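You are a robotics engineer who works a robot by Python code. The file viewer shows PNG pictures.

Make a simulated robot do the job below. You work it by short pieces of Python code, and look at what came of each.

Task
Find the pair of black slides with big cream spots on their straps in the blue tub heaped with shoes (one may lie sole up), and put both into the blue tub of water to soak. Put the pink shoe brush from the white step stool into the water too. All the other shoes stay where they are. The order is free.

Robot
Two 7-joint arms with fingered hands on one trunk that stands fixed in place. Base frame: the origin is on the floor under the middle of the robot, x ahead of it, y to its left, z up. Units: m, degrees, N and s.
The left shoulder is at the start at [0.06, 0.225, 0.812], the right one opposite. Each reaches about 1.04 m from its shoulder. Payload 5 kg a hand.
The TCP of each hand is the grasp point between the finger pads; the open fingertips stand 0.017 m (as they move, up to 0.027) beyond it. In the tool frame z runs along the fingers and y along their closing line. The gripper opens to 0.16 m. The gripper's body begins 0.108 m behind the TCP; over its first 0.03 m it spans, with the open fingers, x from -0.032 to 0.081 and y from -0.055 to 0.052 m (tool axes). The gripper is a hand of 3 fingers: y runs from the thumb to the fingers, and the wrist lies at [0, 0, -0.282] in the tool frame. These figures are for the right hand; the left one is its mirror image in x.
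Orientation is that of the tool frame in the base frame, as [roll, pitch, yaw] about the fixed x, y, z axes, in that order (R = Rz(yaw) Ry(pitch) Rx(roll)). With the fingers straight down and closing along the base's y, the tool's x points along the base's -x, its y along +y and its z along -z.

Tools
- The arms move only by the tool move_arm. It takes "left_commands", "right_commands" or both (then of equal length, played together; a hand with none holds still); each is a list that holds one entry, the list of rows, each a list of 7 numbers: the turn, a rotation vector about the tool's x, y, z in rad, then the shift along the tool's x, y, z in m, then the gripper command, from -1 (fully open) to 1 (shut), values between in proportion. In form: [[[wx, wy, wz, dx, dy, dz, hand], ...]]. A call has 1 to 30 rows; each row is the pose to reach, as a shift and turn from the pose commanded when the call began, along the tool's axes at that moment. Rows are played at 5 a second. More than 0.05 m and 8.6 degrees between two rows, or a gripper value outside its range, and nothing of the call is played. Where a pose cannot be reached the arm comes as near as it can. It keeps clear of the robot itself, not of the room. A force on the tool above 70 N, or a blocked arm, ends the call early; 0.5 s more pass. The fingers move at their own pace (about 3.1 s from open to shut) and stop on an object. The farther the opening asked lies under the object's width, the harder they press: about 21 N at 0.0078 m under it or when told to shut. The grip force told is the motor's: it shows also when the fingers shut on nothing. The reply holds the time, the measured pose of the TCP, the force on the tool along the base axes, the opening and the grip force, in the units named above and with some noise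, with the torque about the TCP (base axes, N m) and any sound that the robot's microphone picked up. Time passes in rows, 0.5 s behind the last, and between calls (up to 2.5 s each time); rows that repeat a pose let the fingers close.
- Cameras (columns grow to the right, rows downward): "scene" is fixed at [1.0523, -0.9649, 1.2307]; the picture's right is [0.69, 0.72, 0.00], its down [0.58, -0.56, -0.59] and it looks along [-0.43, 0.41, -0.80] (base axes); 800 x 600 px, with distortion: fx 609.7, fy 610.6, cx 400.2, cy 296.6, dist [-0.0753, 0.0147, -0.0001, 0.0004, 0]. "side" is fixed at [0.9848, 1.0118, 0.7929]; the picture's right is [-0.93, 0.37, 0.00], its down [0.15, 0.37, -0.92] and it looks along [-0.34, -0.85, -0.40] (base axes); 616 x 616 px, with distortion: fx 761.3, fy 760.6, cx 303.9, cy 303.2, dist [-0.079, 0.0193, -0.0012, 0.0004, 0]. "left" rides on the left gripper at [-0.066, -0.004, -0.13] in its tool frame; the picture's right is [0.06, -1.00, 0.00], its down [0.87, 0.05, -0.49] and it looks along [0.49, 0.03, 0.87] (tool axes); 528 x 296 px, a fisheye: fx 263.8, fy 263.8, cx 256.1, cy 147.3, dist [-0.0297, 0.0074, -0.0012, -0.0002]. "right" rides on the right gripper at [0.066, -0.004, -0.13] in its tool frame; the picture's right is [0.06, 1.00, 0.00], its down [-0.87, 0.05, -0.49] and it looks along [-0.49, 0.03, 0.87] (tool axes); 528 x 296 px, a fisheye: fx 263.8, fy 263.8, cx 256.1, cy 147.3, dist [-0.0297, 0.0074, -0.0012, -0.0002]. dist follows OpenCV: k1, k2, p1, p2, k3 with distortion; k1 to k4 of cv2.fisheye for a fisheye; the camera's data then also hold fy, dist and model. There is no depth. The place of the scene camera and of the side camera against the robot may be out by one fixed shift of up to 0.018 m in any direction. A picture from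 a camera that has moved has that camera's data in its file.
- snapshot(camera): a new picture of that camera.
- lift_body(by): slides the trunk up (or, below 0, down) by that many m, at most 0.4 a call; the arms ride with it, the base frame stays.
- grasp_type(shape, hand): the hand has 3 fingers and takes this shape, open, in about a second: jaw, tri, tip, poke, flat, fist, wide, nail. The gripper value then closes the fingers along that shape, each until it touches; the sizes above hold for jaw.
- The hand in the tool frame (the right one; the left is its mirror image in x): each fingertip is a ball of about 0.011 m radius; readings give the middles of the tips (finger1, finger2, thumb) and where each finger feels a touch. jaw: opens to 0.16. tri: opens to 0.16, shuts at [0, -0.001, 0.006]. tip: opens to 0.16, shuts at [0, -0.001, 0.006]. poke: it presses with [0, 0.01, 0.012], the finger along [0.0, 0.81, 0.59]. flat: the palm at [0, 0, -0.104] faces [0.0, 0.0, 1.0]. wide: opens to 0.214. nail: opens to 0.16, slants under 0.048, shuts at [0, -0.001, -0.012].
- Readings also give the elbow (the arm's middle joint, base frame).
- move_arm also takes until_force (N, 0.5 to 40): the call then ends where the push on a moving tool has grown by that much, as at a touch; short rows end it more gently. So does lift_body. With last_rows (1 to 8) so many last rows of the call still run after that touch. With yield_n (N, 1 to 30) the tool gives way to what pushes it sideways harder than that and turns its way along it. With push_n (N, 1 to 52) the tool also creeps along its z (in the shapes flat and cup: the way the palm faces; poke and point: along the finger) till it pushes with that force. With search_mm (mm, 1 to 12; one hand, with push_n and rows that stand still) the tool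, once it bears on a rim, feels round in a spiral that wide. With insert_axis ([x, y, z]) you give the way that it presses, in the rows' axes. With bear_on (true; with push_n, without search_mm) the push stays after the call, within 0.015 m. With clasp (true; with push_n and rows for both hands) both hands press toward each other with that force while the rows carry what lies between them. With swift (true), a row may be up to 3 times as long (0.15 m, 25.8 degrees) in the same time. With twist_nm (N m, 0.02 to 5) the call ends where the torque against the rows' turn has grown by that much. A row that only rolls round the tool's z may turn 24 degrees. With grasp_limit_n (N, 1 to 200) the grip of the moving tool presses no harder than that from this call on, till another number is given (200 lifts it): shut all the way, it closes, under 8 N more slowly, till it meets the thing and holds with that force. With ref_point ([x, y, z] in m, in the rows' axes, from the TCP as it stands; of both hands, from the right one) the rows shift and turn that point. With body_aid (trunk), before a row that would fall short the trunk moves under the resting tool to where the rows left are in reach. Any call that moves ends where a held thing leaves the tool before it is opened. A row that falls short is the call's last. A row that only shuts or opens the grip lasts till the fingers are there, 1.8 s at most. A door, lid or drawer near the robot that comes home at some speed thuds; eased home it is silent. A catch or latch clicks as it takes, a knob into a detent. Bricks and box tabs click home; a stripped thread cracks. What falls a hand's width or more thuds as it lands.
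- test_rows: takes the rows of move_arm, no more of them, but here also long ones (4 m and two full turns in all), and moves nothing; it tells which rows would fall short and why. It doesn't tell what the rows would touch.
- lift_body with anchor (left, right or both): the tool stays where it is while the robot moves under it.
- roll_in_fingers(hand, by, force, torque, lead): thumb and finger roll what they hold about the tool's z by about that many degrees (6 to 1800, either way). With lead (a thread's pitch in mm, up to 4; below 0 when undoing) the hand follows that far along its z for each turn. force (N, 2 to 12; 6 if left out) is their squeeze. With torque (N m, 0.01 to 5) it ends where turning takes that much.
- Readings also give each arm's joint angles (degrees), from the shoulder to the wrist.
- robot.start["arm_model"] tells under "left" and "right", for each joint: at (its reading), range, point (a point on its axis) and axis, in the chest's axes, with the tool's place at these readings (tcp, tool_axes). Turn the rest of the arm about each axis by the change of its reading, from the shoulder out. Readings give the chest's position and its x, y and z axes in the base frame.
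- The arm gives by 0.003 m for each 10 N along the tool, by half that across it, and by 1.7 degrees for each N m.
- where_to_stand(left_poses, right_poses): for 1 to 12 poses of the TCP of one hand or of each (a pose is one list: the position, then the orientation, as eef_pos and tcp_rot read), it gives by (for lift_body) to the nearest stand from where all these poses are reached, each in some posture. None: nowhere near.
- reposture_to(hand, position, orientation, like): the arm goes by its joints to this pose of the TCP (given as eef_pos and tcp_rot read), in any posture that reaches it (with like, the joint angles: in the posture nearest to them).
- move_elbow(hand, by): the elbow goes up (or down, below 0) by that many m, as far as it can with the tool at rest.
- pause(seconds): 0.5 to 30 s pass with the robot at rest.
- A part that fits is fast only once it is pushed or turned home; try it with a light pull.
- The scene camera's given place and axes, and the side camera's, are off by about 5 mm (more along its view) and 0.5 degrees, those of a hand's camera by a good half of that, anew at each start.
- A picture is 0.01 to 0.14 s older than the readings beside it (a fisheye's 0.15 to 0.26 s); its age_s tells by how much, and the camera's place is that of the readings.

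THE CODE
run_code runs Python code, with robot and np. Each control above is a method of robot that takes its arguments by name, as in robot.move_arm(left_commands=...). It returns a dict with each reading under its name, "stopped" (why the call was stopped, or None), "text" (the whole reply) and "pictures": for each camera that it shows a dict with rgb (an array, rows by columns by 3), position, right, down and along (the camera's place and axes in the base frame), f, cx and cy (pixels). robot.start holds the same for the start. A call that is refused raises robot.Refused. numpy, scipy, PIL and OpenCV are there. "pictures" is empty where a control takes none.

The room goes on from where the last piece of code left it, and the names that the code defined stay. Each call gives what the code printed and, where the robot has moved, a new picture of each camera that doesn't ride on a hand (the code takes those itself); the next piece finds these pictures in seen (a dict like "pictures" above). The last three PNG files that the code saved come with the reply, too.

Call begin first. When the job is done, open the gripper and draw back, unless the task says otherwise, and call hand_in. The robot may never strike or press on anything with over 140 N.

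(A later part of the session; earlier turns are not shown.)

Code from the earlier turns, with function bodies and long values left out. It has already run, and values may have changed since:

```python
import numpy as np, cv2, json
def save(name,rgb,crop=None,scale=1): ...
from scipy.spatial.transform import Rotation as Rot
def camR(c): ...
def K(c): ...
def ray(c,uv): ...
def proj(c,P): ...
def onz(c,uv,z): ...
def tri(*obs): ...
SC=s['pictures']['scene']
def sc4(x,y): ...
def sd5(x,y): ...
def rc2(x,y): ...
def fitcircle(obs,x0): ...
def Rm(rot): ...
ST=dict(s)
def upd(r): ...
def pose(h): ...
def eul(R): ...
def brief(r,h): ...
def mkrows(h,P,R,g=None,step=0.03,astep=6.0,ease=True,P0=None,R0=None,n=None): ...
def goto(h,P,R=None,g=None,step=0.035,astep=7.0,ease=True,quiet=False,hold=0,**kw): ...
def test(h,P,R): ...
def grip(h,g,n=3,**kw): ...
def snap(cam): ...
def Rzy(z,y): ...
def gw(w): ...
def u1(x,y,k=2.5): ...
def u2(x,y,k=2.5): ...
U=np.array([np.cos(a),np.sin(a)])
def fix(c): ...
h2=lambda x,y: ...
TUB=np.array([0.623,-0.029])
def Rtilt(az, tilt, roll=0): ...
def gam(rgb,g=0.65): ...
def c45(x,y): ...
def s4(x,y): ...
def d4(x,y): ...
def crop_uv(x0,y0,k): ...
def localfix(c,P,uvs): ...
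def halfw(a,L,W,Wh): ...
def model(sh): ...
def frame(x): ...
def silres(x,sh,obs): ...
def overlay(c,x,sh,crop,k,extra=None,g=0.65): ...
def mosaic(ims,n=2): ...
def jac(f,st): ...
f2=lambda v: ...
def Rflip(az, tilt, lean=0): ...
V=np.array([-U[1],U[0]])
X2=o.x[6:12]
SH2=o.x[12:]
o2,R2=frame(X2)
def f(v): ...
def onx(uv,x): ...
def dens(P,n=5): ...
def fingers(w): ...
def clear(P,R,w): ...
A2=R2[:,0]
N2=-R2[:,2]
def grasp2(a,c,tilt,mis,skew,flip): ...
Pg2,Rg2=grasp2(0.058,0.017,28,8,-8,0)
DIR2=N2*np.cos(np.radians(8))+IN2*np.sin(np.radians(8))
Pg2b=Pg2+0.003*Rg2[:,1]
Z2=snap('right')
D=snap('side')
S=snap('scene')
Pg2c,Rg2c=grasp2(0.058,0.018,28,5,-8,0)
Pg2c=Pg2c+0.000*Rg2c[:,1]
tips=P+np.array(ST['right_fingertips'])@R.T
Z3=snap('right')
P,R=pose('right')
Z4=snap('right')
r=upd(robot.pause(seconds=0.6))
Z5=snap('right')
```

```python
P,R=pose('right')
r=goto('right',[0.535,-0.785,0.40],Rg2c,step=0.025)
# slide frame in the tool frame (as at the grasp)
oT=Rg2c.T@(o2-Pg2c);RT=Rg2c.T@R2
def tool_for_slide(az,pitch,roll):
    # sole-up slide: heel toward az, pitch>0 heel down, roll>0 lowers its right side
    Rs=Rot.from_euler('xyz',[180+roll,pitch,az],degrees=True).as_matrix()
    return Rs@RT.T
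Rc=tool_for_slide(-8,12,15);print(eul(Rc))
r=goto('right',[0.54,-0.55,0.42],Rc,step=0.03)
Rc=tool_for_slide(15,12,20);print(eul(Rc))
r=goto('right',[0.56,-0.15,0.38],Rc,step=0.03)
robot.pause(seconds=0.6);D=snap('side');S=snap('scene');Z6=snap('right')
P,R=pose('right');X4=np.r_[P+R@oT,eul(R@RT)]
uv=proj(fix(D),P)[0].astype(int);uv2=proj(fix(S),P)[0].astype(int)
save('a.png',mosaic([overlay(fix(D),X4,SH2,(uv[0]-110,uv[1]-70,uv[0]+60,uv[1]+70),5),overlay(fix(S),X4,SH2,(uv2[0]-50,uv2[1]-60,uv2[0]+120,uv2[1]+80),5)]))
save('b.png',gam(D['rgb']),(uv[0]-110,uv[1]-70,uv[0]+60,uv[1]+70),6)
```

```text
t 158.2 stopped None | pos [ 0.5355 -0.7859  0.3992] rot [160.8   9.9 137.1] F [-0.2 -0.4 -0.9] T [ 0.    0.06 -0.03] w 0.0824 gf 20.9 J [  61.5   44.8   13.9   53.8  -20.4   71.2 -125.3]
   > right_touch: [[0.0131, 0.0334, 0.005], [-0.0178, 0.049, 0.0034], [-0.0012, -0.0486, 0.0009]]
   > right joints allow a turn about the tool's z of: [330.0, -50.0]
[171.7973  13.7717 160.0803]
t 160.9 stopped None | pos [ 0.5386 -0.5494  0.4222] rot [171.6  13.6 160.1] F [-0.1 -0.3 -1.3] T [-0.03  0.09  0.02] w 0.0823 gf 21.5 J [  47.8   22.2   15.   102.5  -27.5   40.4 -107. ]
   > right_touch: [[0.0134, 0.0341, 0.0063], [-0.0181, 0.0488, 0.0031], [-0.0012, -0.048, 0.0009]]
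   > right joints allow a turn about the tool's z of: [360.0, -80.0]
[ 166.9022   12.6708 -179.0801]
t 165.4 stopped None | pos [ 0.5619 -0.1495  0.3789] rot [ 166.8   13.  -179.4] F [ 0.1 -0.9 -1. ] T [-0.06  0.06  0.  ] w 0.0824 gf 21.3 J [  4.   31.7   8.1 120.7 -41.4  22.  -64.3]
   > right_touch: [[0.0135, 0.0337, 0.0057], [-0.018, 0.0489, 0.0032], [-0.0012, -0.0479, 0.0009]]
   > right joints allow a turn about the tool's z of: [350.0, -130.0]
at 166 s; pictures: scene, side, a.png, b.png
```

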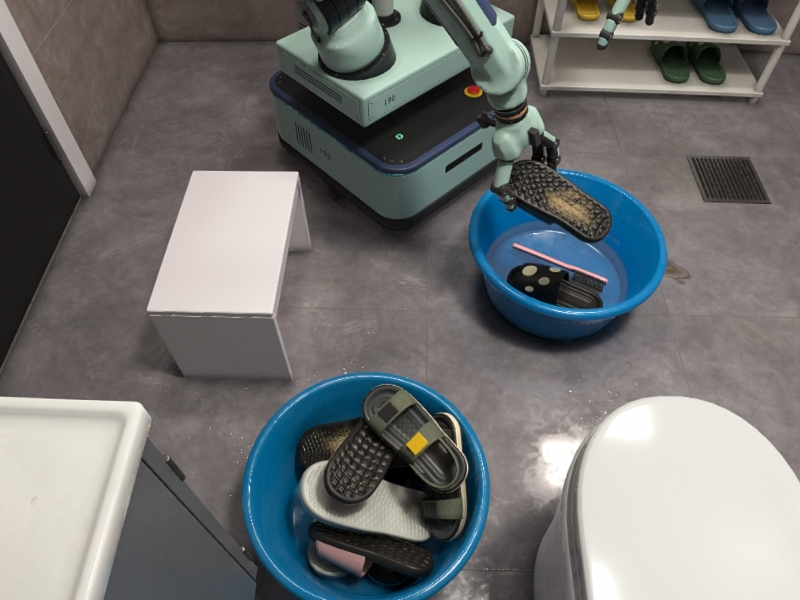

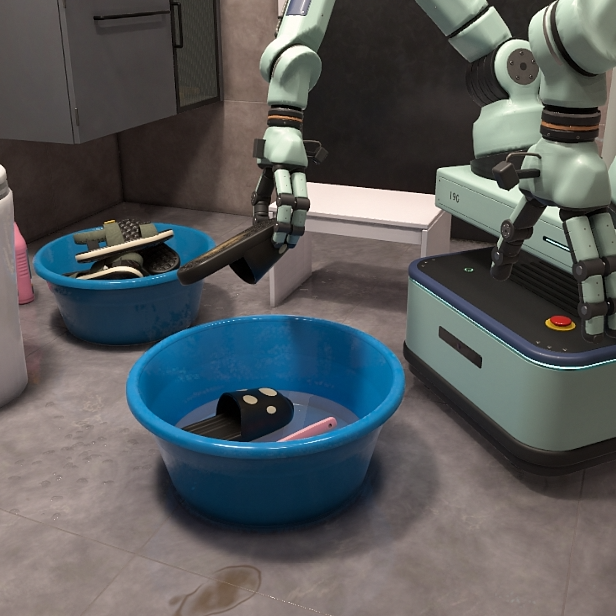

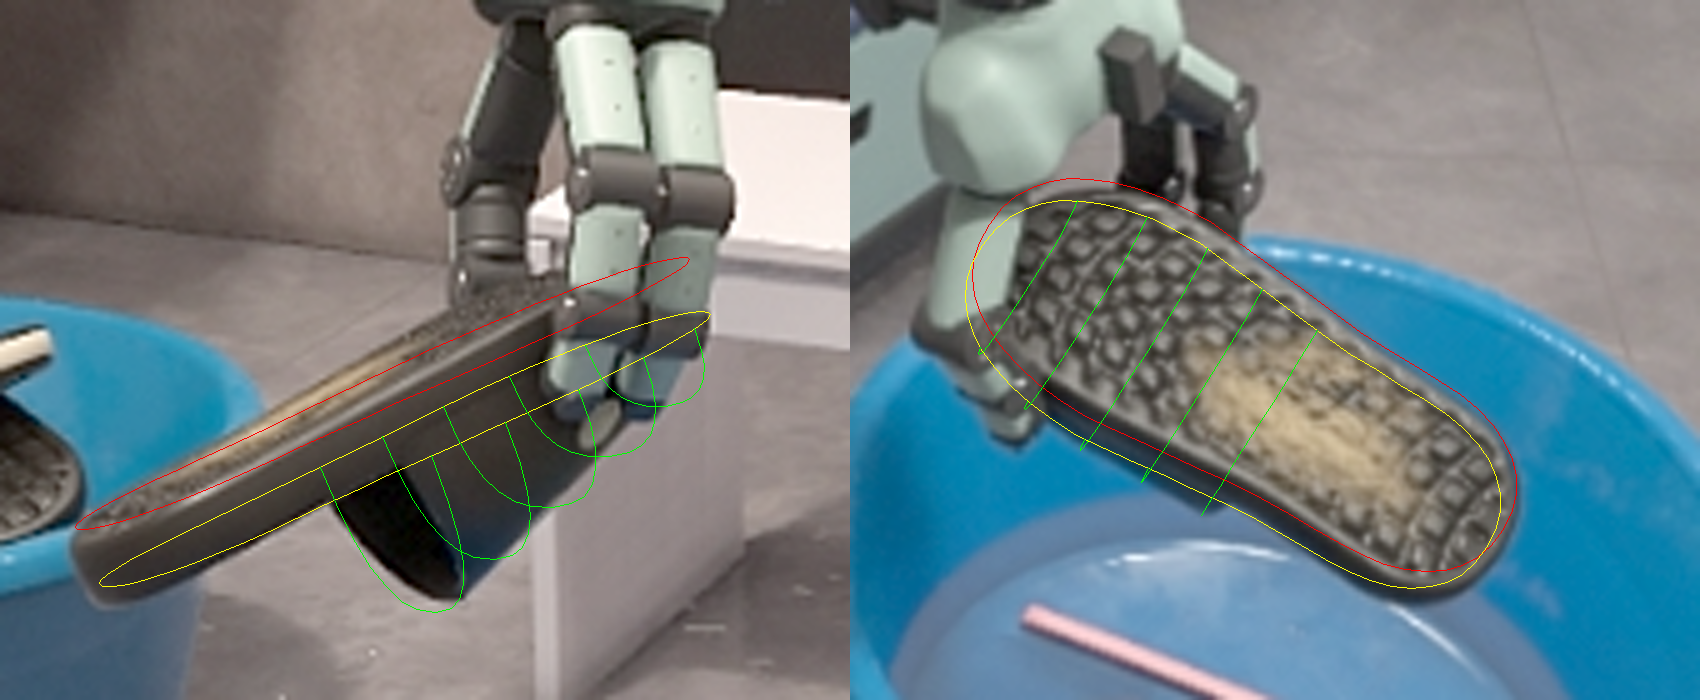

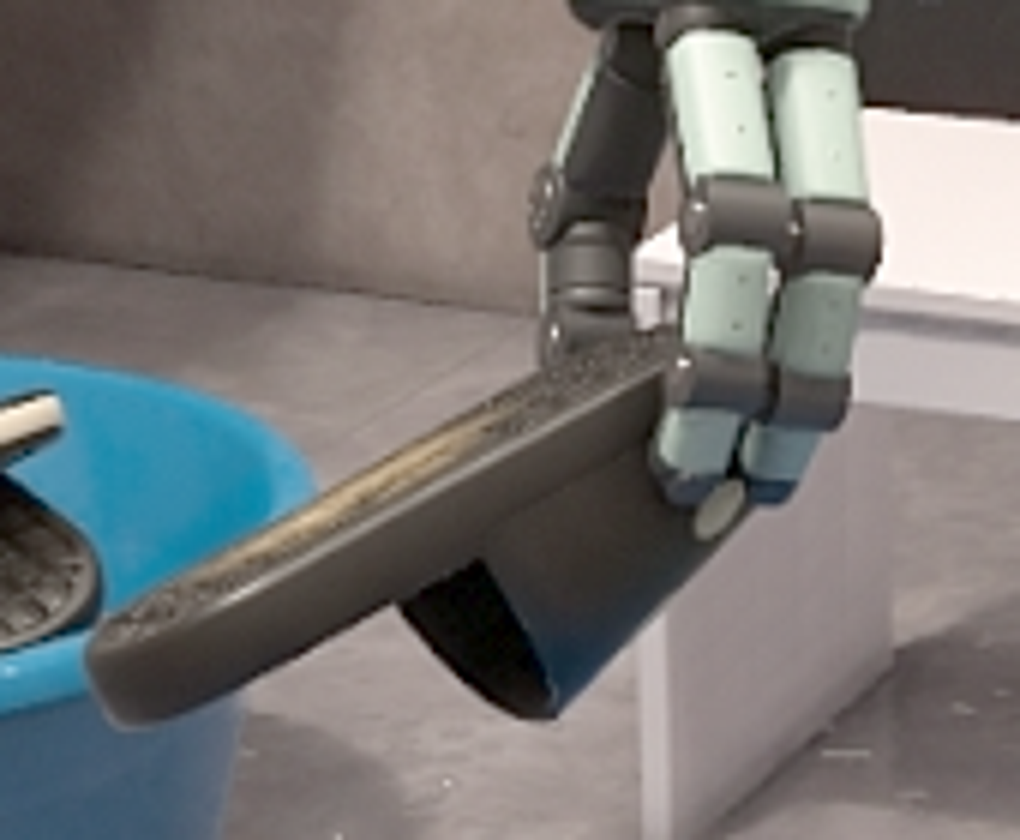

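```python
b0=onz(fix(S),(513,245),0.055);b1=onz(fix(S),(606,280),0.055)
print('brush along/lat',[((b[:2]-TUB)@U,(b[:2]-TUB)@V) for b in (b0,b1)])
so2,st2=model(SH2)
def wall(Q): return 0.165+(Q[:,2]-0.005)*(0.21-0.165)/0.18-np.hypot(Q[:,0]-TUB[0],Q[:,1]-TUB[1])
def place2(al,lat,az,pitch,roll,zlow=0.005):
    R=tool_for_slide(az,pitch,roll);Rs=R@RT
    pts=np.r_[so2,st2]@Rs.T;cen=Rs@[0.1175,0,0.02]
    o=np.array([*(TUB+al*U+lat*V-cen[:2]),zlow-pts[:,2].min()]);P=o-R@oT
    F=fingers(0.12);Q=P+F[:,:3]@R.T;cam_=P+R@[0.066,0,-0.13]
    print('P',P,eul(R),'slide-wall %.3f fingers-wall %.3f cam-wall %.3f camz %.3f'%(wall(o+pts).min(),(wall(Q)-F[:,3]).min(),wall(cam_[None])[0]-0.025,cam_[2]),'strap low lat',((o+pts[pts[:,2].argmin()])[:2]-TUB)@V)
    return P,R
for lat in (0.08,0.09):
  for roll in (8,14):
    place2(0.008,lat,18,12,roll)
```

```text
brush along/lat [(np.float64(-0.12419149237491806), np.float64(0.026850731069477343)), (np.float64(0.1204656225788074), np.float64(0.022049610799022044))]
P [0.5468 0.0304 0.0819] [ 178.7515   15.0005 -170.7327] slide-wall 0.021 fingers-wall 0.002 cam-wall 0.010 camz 0.190 strap low lat 0.07453943591704072
P [0.547  0.0297 0.082 ] [ 172.7839   13.97   -173.4753] slide-wall 0.021 fingers-wall 0.007 cam-wall 0.015 camz 0.191 strap low lat 0.08029123049674547
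P [0.5434 0.0398 0.0819] [ 178.7515   15.0005 -170.7327] slide-wall 0.014 fingers-wall -0.008 cam-wall 0.004 camz 0.190 strap low lat 0.08453943591704069
P [0.5436 0.0391 0.082 ] [ 172.7839   13.97   -173.4753] slide-wall 0.014 fingers-wall -0.003 cam-wall 0.010 camz 0.191 strap low lat 0.09029123049674544
at 166 s; pictures: none, as the robot has not moved
```

```python
Pp,Rp2=place2(0.018,0.081,21,13,16)
r=goto('right',[Pp[0],Pp[1]-0.005,0.30],Rp2,step=0.03)
test('right',Pp,Rp2)
r=goto('right',[Pp[0],Pp[1]-0.003,0.15],Rp2,step=0.02)
print(ST['right_elbow'])
Z7=snap('right');save('a.png',gam(Z7['rgb'],0.8),None,2)
```

```text
P [0.5576 0.031  0.0831] [ 171.0325   12.589  -171.3106] slide-wall 0.010 fingers-wall 0.013 cam-wall 0.031 camz 0.194 strap low lat 0.08337937494869638
t 168.4 stopped None | pos [0.556  0.0239 0.2986] rot [ 171.2   12.5 -171.1] F [ 0.4  0.2 -1.2] T [-0.03  0.08  0.  ] w 0.0823 gf 20.3 J [-24.9  51.4  -4.8 112.2 -45.8  15.1 -42.6]
   > right_touch: [[0.0136, 0.0335, 0.006], [-0.0179, 0.0494, 0.0029], [-0.0015, -0.0479, 0.0015]]
   > right joints allow a turn about the tool's z of: [330.0, -150.0]
every row is in reach
right fingertips at the last pose, as now bent (base frame): [[0.536, 0.071, 0.081], [0.563, 0.089, 0.088], [0.569, -0.023, 0.07]]
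t 171.0 stopped None | pos [0.5578 0.029  0.15  ] rot [ 171.1   12.5 -171.1] F [-0.1 -0.5 -1.4] T [-0.02  0.09  0.01] w 0.0823 gf 20.9 J [-28.6  71.7 -15.4 104.7 -42.   -3.2 -33.7]
   > right_touch: [[0.0139, 0.0346, 0.0065], [-0.0177, 0.0487, 0.0029], [-0.0007, -0.0482, 0.0009]]
   > right joints allow a turn about the tool's z of: [340.0, -230.0]
[0.4078, -0.0825, 0.761]
at 171 s; pictures: scene, side, a.png
```

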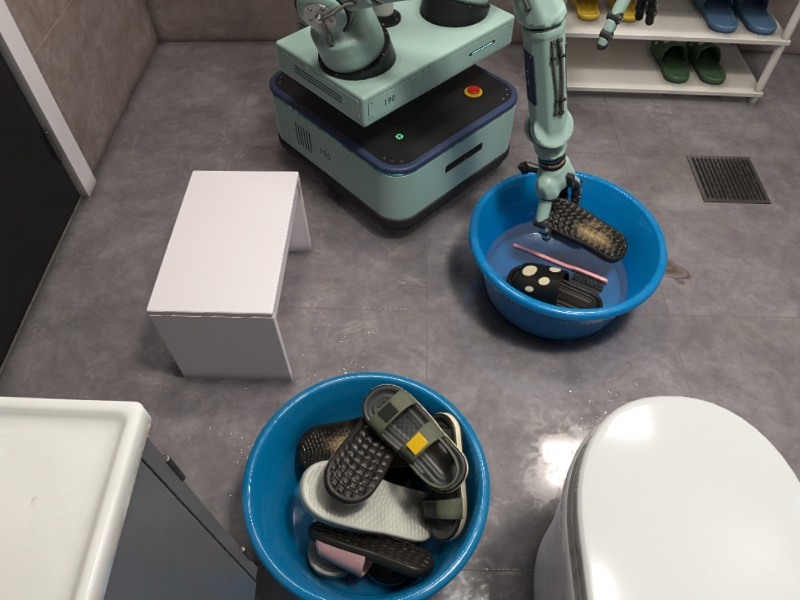

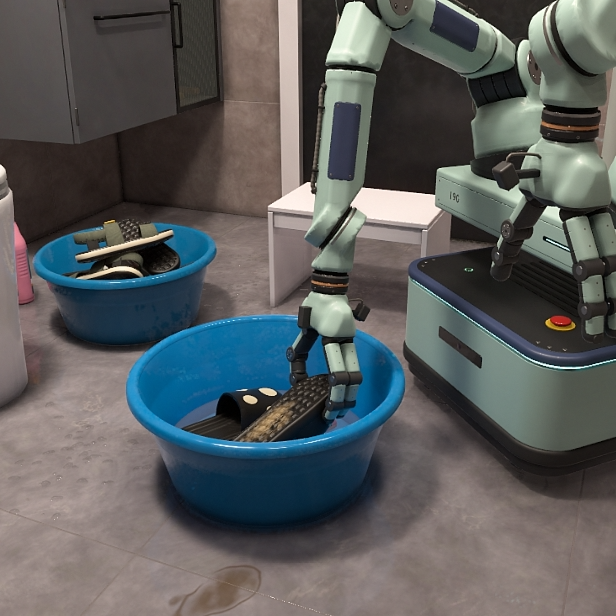

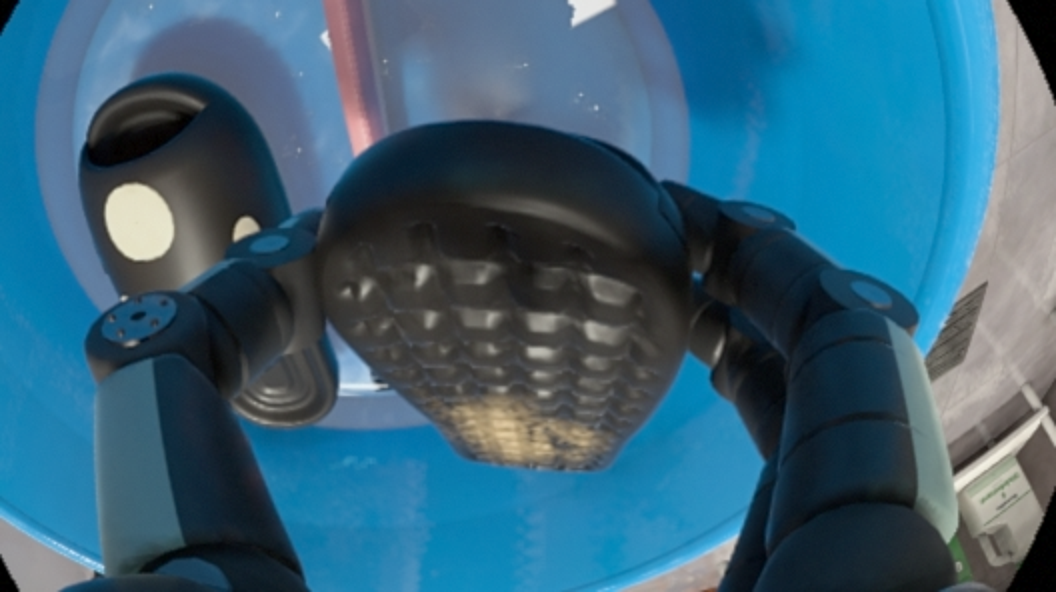

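```python
r=goto('right',Pp+[0,0,0.0],Rp2,step=0.007,until_force=2.5)
r=upd(robot.pause(seconds=1)); print(r.get('right_mean force'),r['right_ft_torque'])
Z8=snap('right');save('a.png',gam(Z8['rgb'],0.8),None,2)
```

```text
t 174.7 stopped None | pos [0.5586 0.0318 0.084 ] rot [ 171.1   12.6 -171.6] F [-0.3  1.  -0.8] T [-0.03 -0.01 -0.01] w 0.082 gf 20.8 J [-28.5  81.1 -17.8  98.7 -38.7  -8.  -32.1]
   > right_touch: [[0.0132, 0.0344, 0.006], [-0.0182, 0.0491, 0.0035], [-0.001, -0.0483, 0.0]]
   > right joints allow a turn about the tool's z of: [340.0, -220.0]
[-0.01, -0.06, -0.71] [-0.04, 0.03, -0.02]
at 176 s; pictures: scene, side, a.png
```

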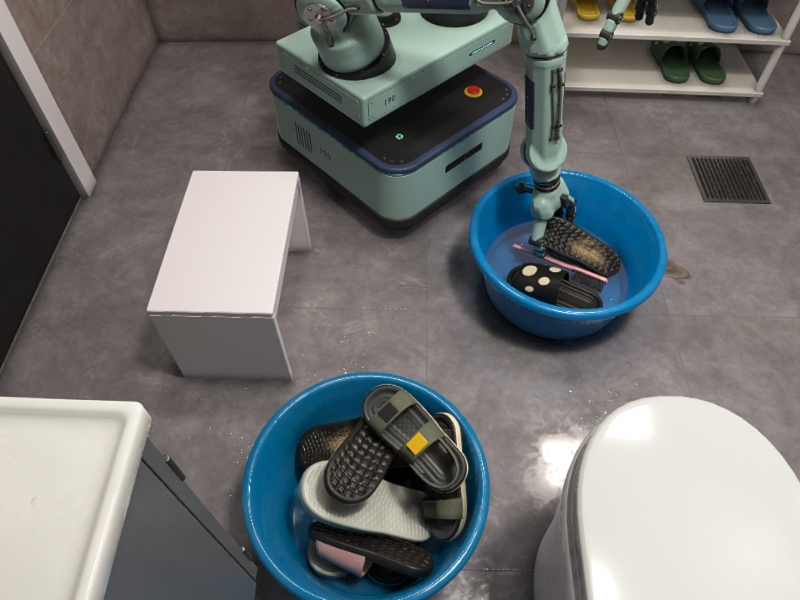

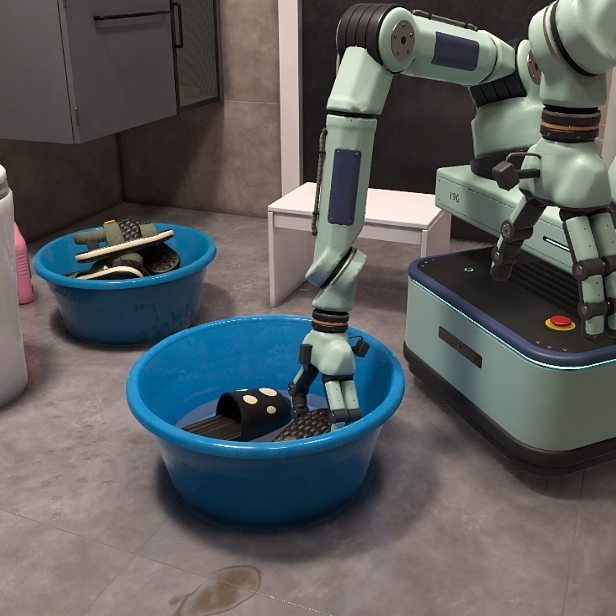

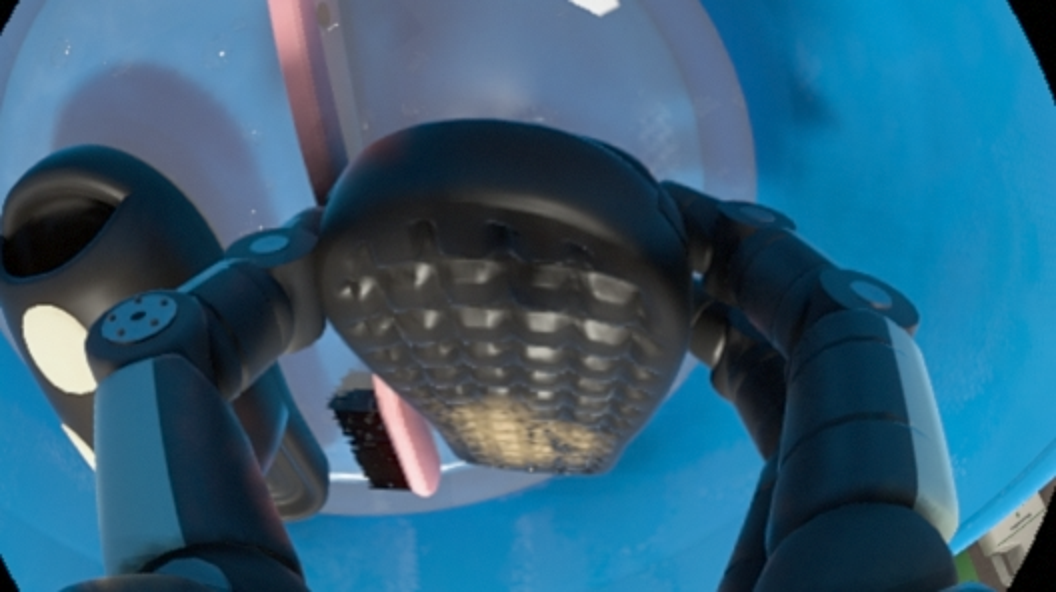

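```python
Pq,Rq=place2(0.018,0.079,21,6,12,zlow=0.0)
r=goto('right',Pq,Rq,step=0.004,astep=1.5,until_force=2)
r=upd(robot.pause(seconds=1)); print(r.get('right_mean force'),r['right_ft_torque'])
```

```text
P [0.5561 0.0289 0.0701] [ 173.5927   20.2391 -169.9237] slide-wall 0.011 fingers-wall 0.007 cam-wall 0.010 camz 0.168 strap low lat 0.0776604881581079
t 177.8 stopped None | pos [0.5553 0.028  0.0703] rot [ 173.6   20.  -169.7] F [-0.7  0.1 -0.2] T [-0.03  0.    0.  ] w 0.0818 gf 20.7 J [-40.3  88.3 -29.  102.7 -21.6 -24.8 -30. ]
   > right_touch: [[0.0128, 0.0341, 0.0057], [-0.0178, 0.0494, 0.0029], [-0.001, -0.0473, 0.0013]]
   > right joints allow a turn about the tool's z of: [350.0, -210.0]
[-0.29, 0.32, 0.0] [0.0, 0.0, 0.05]
at 179 s; pictures: scene, side
```

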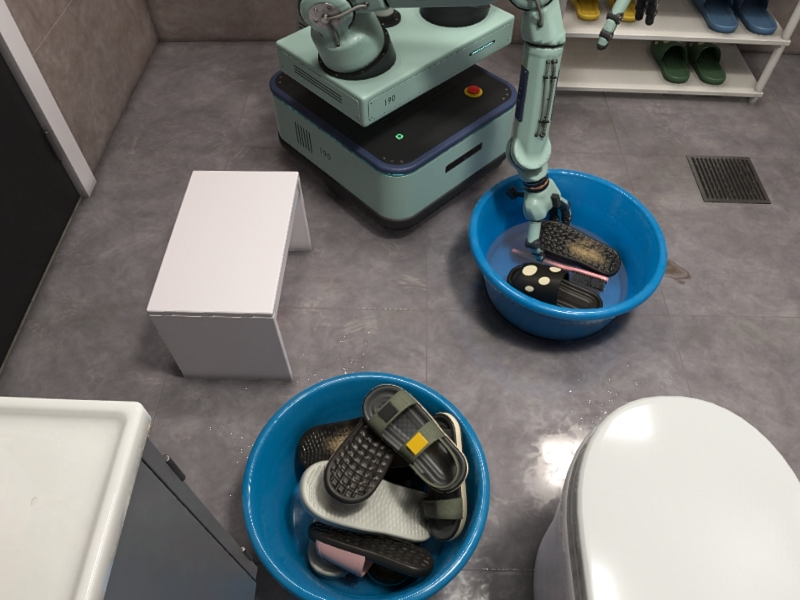

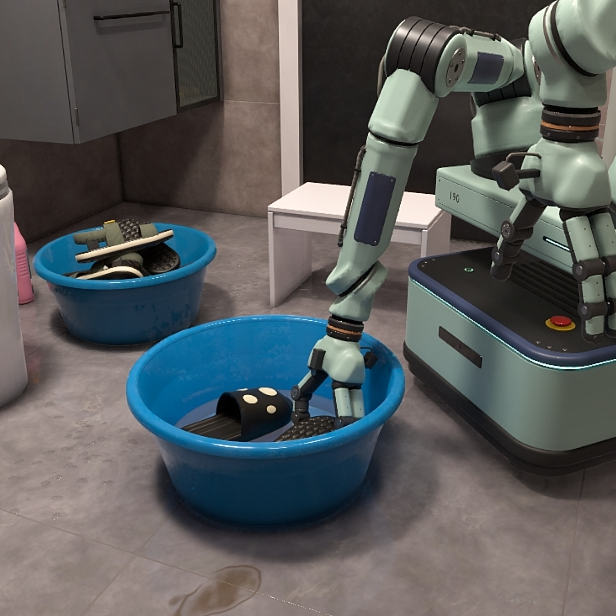

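```python
ST.pop('right_touch',None)
r=grip('right',gw(0.122),n=4)
r=upd(robot.pause(seconds=1.5)); print(r.get('right_mean force'),r.get('right_touch'))
Z9=snap('right')
P,R=pose('right')
r=goto('right',P+[0,-0.004,0.06],Rq,step=0.008)
r=upd(robot.pause(seconds=1)); print(r.get('right_mean force'),r.get('right_touch'))
Z10=snap('right');save('a.png',np.vstack([gam(Z9['rgb'],0.8),gam(Z10['rgb'],0.8)]),None,2)
```

```text
t 180.6 stopped None | pos [0.5554 0.028  0.0703] rot [ 173.5   20.1 -169.8] F [-0.3  0.3 -0.2] T [-0.01  0.    0.02] w 0.1224 gf 0.1 J [-40.4  88.3 -29.  102.7 -21.5 -24.8 -30. ]
   > right joints allow a turn about the tool's z of: [350.0, -210.0]
[-0.07, 0.05, 0.16] None
t 184.8 stopped None | pos [0.5541 0.0228 0.1298] rot [ 173.6   20.2 -169.7] F [-1.  -0.4  0.6] T [ 0.01  0.   -0.01] w 0.1224 gf 0.2 J [-41.8  79.8 -28.8 109.1 -24.6 -22.4 -30.8]
   > right joints allow a turn about the tool's z of: [340.0, -160.0]
[-0.17, -0.2, -0.05] None
at 186 s; pictures: scene, side, a.png
```

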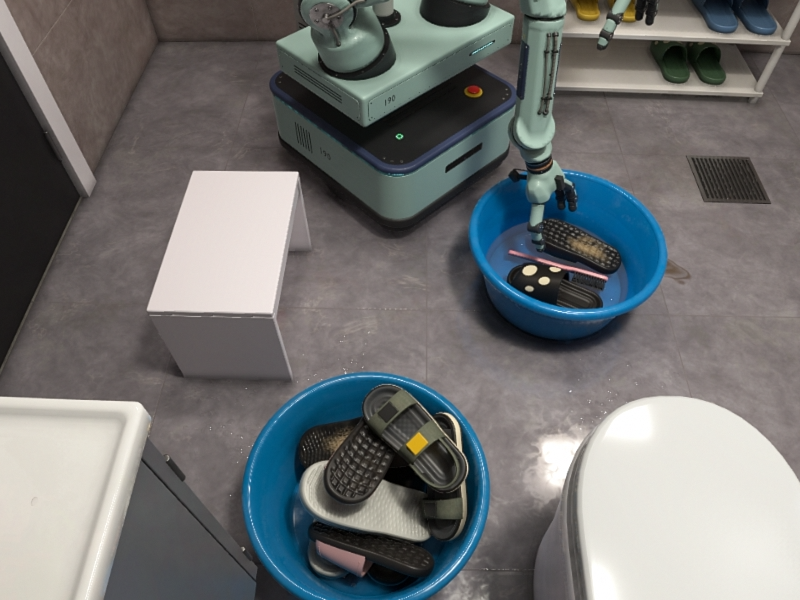

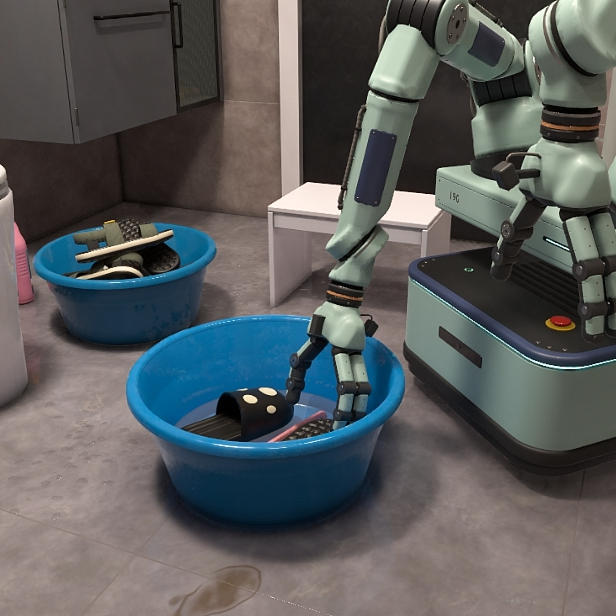

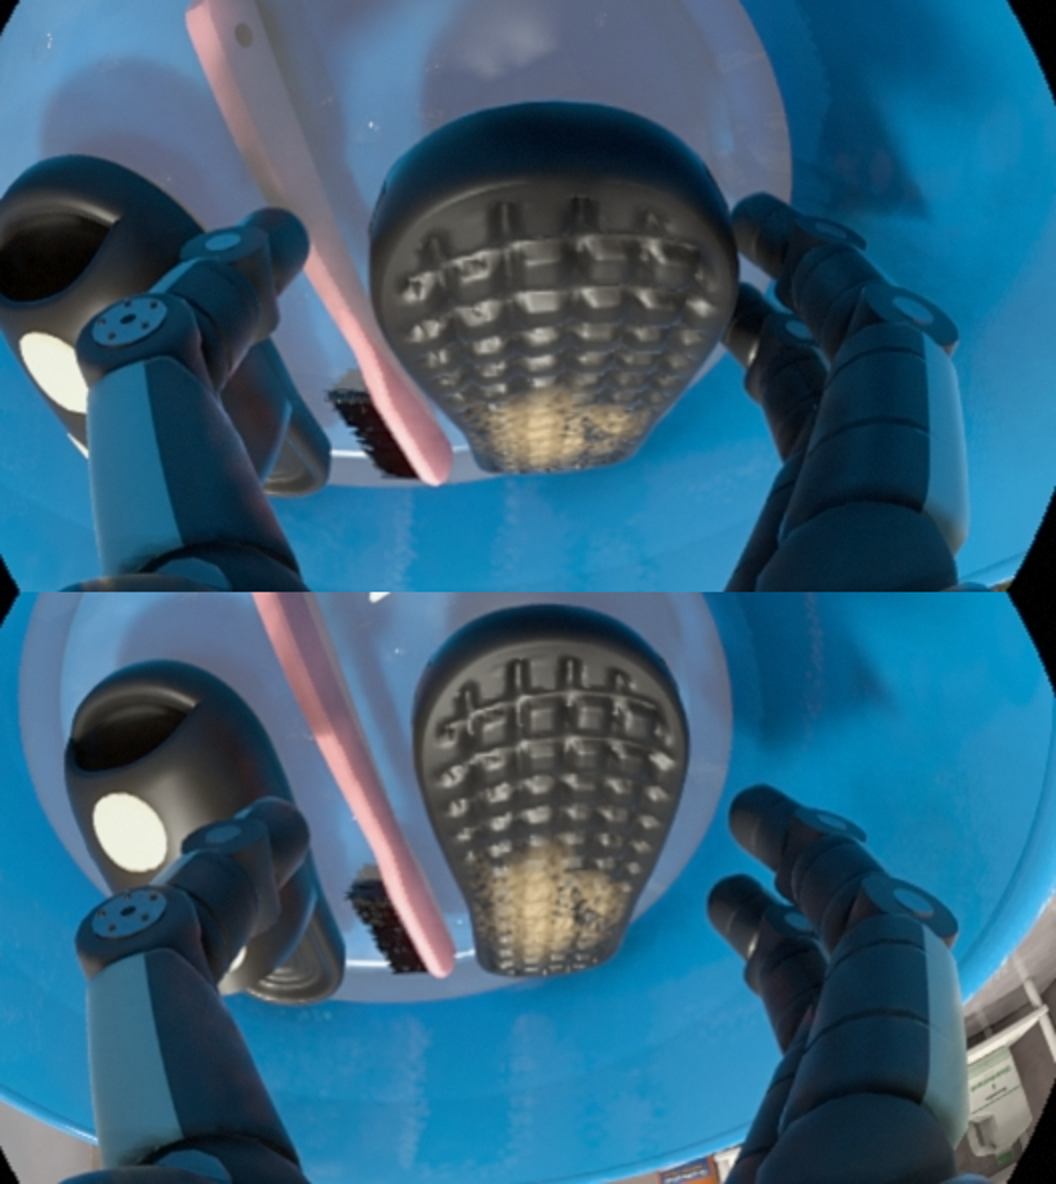

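```python
P,R=pose('right')
r=goto('right',P+[0.01,-0.02,0.17],Rtilt(12,10),step=0.025)
r=goto('right',[0.56,-0.04,0.33],Rtilt(12,0),g=-1,hold=4)
robot.pause(seconds=2);E1=snap('right')
r=goto('right',[0.50,-0.33,0.47],Rtilt(-10,0))
robot.pause(seconds=5)
S=snap('scene');D=snap('side')
save('a.png',gam(E1['rgb'],0.8),None,2.5)
up=lambda im,c,k:cv2.resize(gam(im,0.8)[c[1]:c[3],c[0]:c[2]],None,fx=k,fy=k,interpolation=cv2.INTER_CUBIC)
save('b.png',mosaic([up(SC['rgb'],(210,360,510,600),2.7),up(S['rgb'],(210,360,510,600),2.7),up(SC['rgb'],(420,140,720,380),2.7),up(S['rgb'],(420,140,720,380),2.7)]))
g0=cv2.cvtColor(SC['rgb'],cv2.COLOR_RGB2GRAY).astype(np.float32);g1=cv2.cvtColor(S['rgb'],cv2.COLOR_RGB2GRAY).astype(np.float32)
for n,(x0,y0,x1,y1) in dict(sandal=(365,385,460,480),pinksole=(330,440,385,500),grey=(360,490,425,535),pink2=(315,530,430,578),sandal2=(425,490,468,540),heaprim=(455,400,495,560),waterrim=(630,200,675,320),stool=(145,280,295,380)).items():
    m=cv2.matchTemplate(g1[y0-10:y1+10,x0-10:x1+10],g0[y0:y1,x0:x1],cv2.TM_CCOEFF_NORMED);_,v,_,l=cv2.minMaxLoc(m);print(n,'shift px',l[0]-10,l[1]-10,round(v,2))
```

```text
t 188.3 stopped None | pos [0.5642 0.0037 0.2987] rot [-179.9   10.4 -167.9] F [-0.3 -0.5 -0.7] T [ 0.03  0.01 -0.01] w 0.1224 gf 0.0 J [-30.2  52.8  -9.1 108.6 -45.2  24.7 -48.5]
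   > right joints allow a turn about the tool's z of: [330.0, -140.0]
t 189.8 stopped None | pos [ 0.559  -0.04    0.3324] rot [ 179.6   -0.5 -168.3] F [0.1 0.  0. ] T [-0.02  0.    0.  ] w 0.1594 gf 0.0 J [-19.2  49.3  -0.1 102.6 -41.9  45.7 -69.1]
   > right joints allow a turn about the tool's z of: [350.0, -120.0]
t 194.9 stopped None | pos [ 0.5006 -0.3307  0.4704] rot [179.9   0.5 170. ] F [ 0.   0.2 -0.1] T [-0.02 -0.02 -0.02] w 0.1594 gf 0.0 J [  0.4  16.7  -7.2 115.2 -39.3  55.9 -85.9]
   > right joints allow a turn about the tool's z of: [360.0, -90.0]
sandal shift px 1 1 0.93
pinksole shift px 3 1 0.94
grey shift px 2 1 1.0
pink2 shift px 2 1 0.99
sandal2 shift px 1 1 0.98
heaprim shift px 1 1 0.95
waterrim shift px 0 0 1.0
stool shift px 0 0 1.0
at 200 s; pictures: scene, side, a.png, b.png
```

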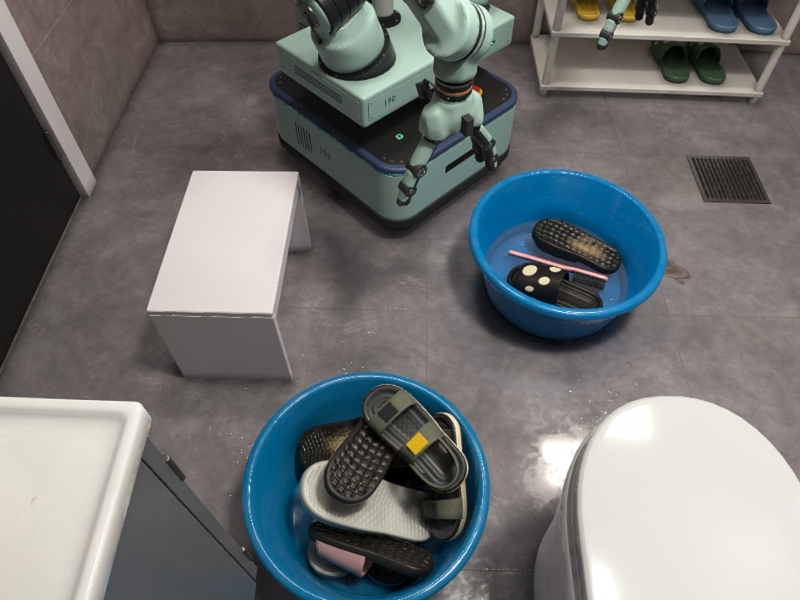

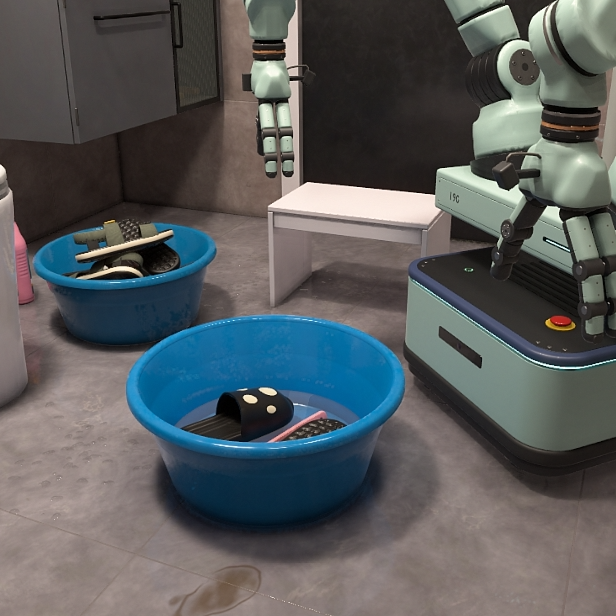

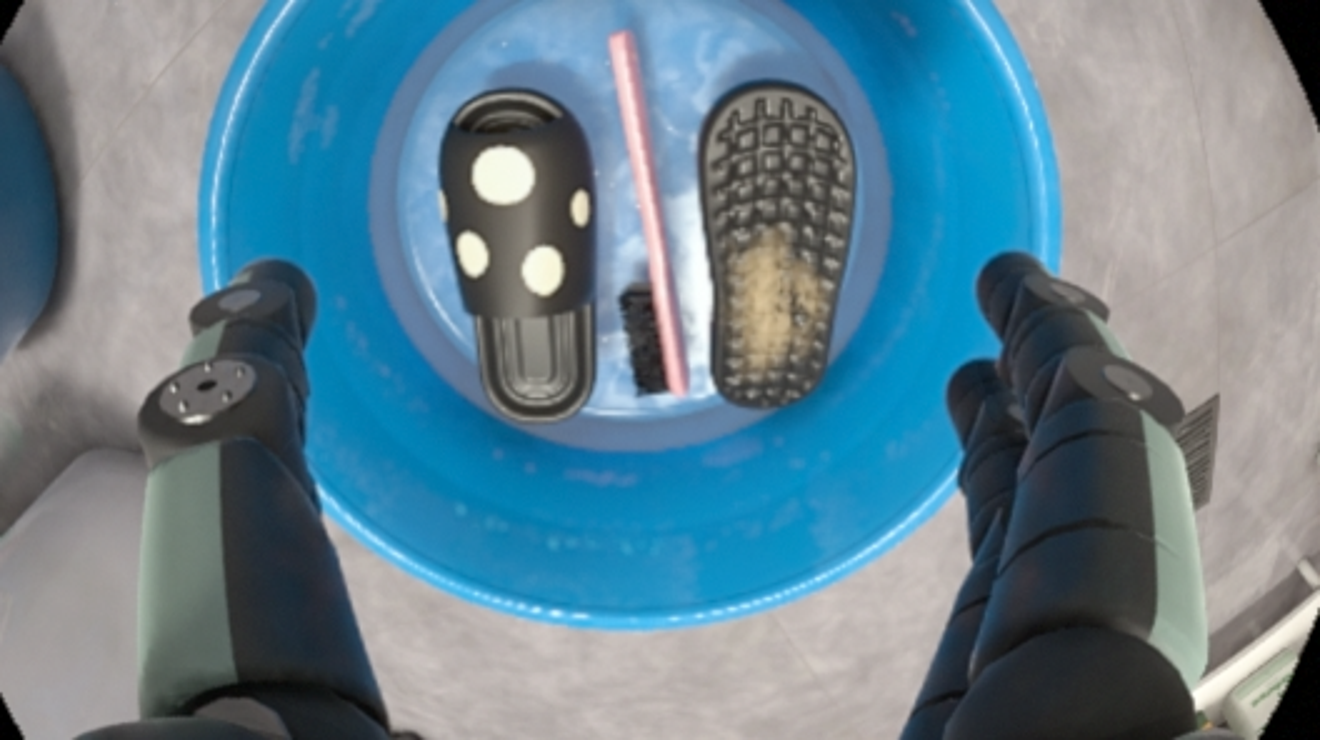

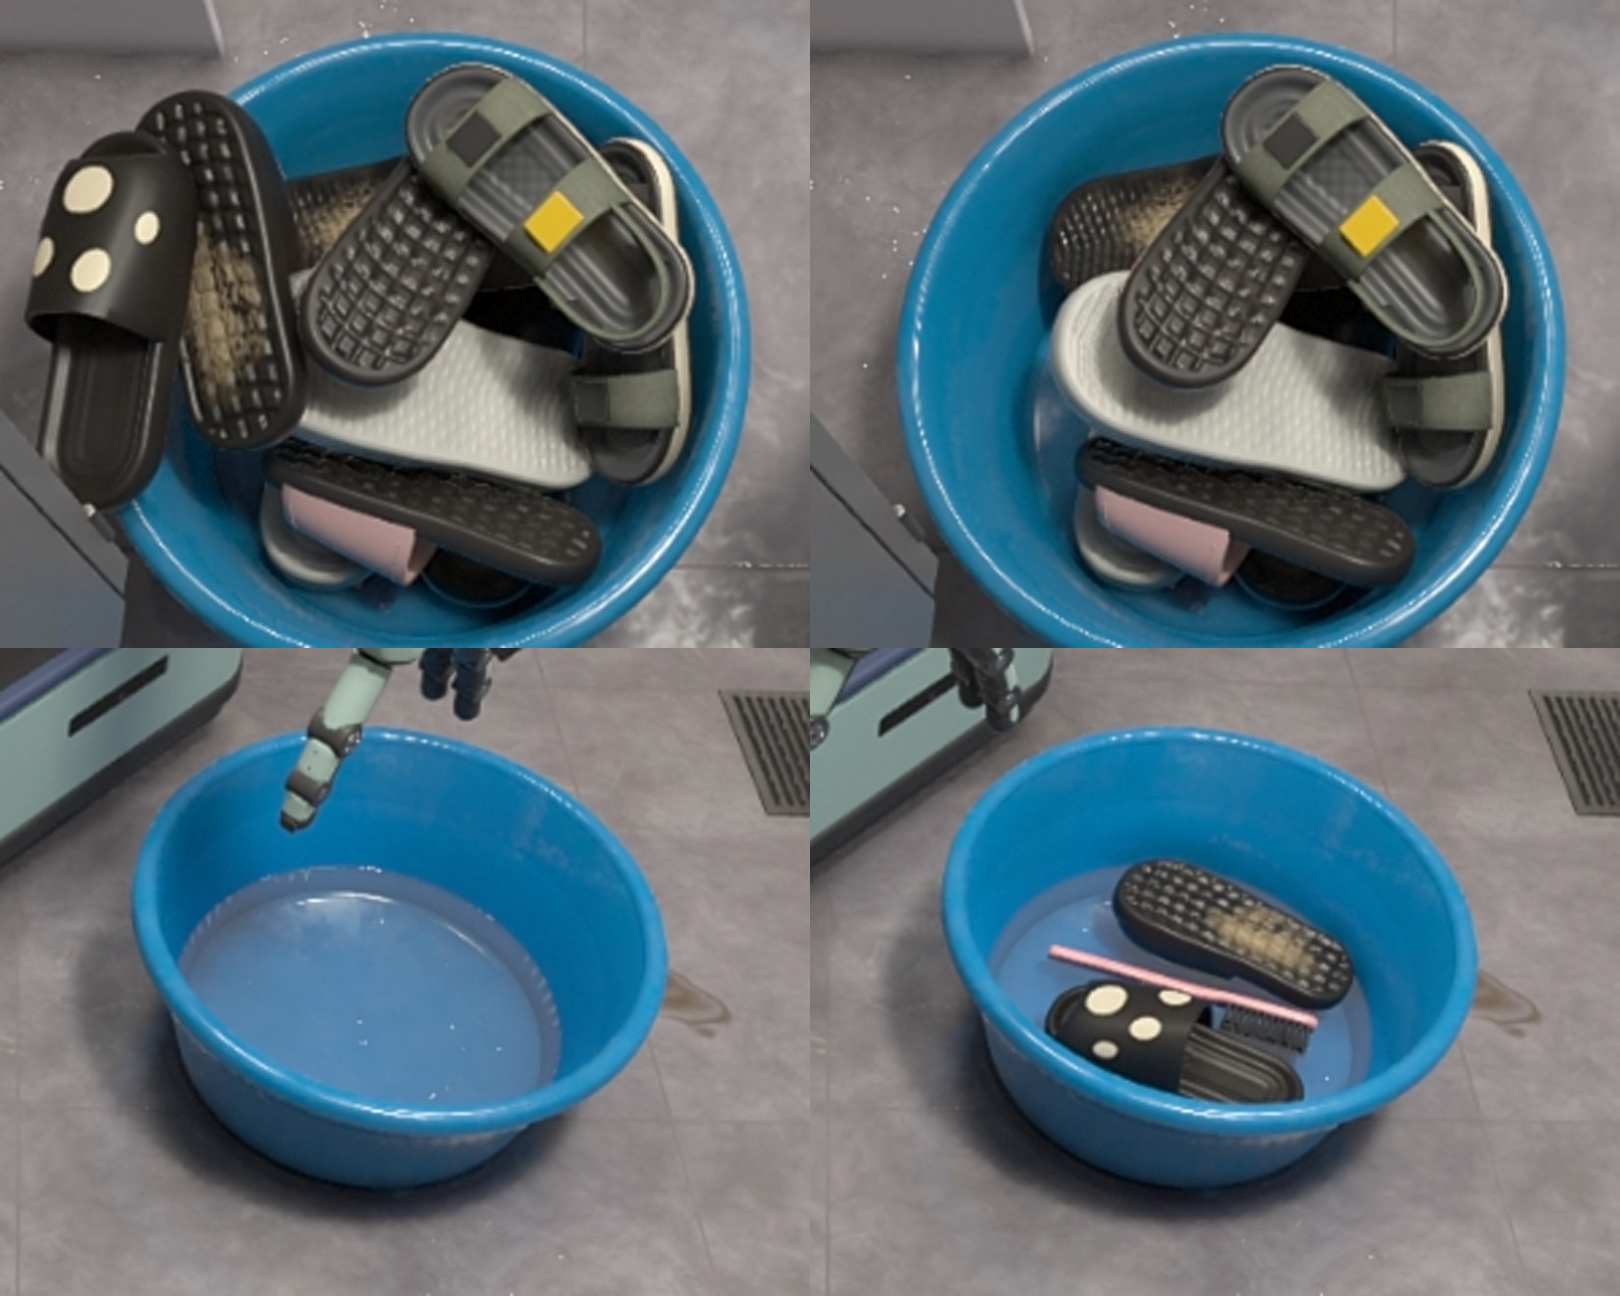

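Request:
hand_in()

```text
Handed in.
```

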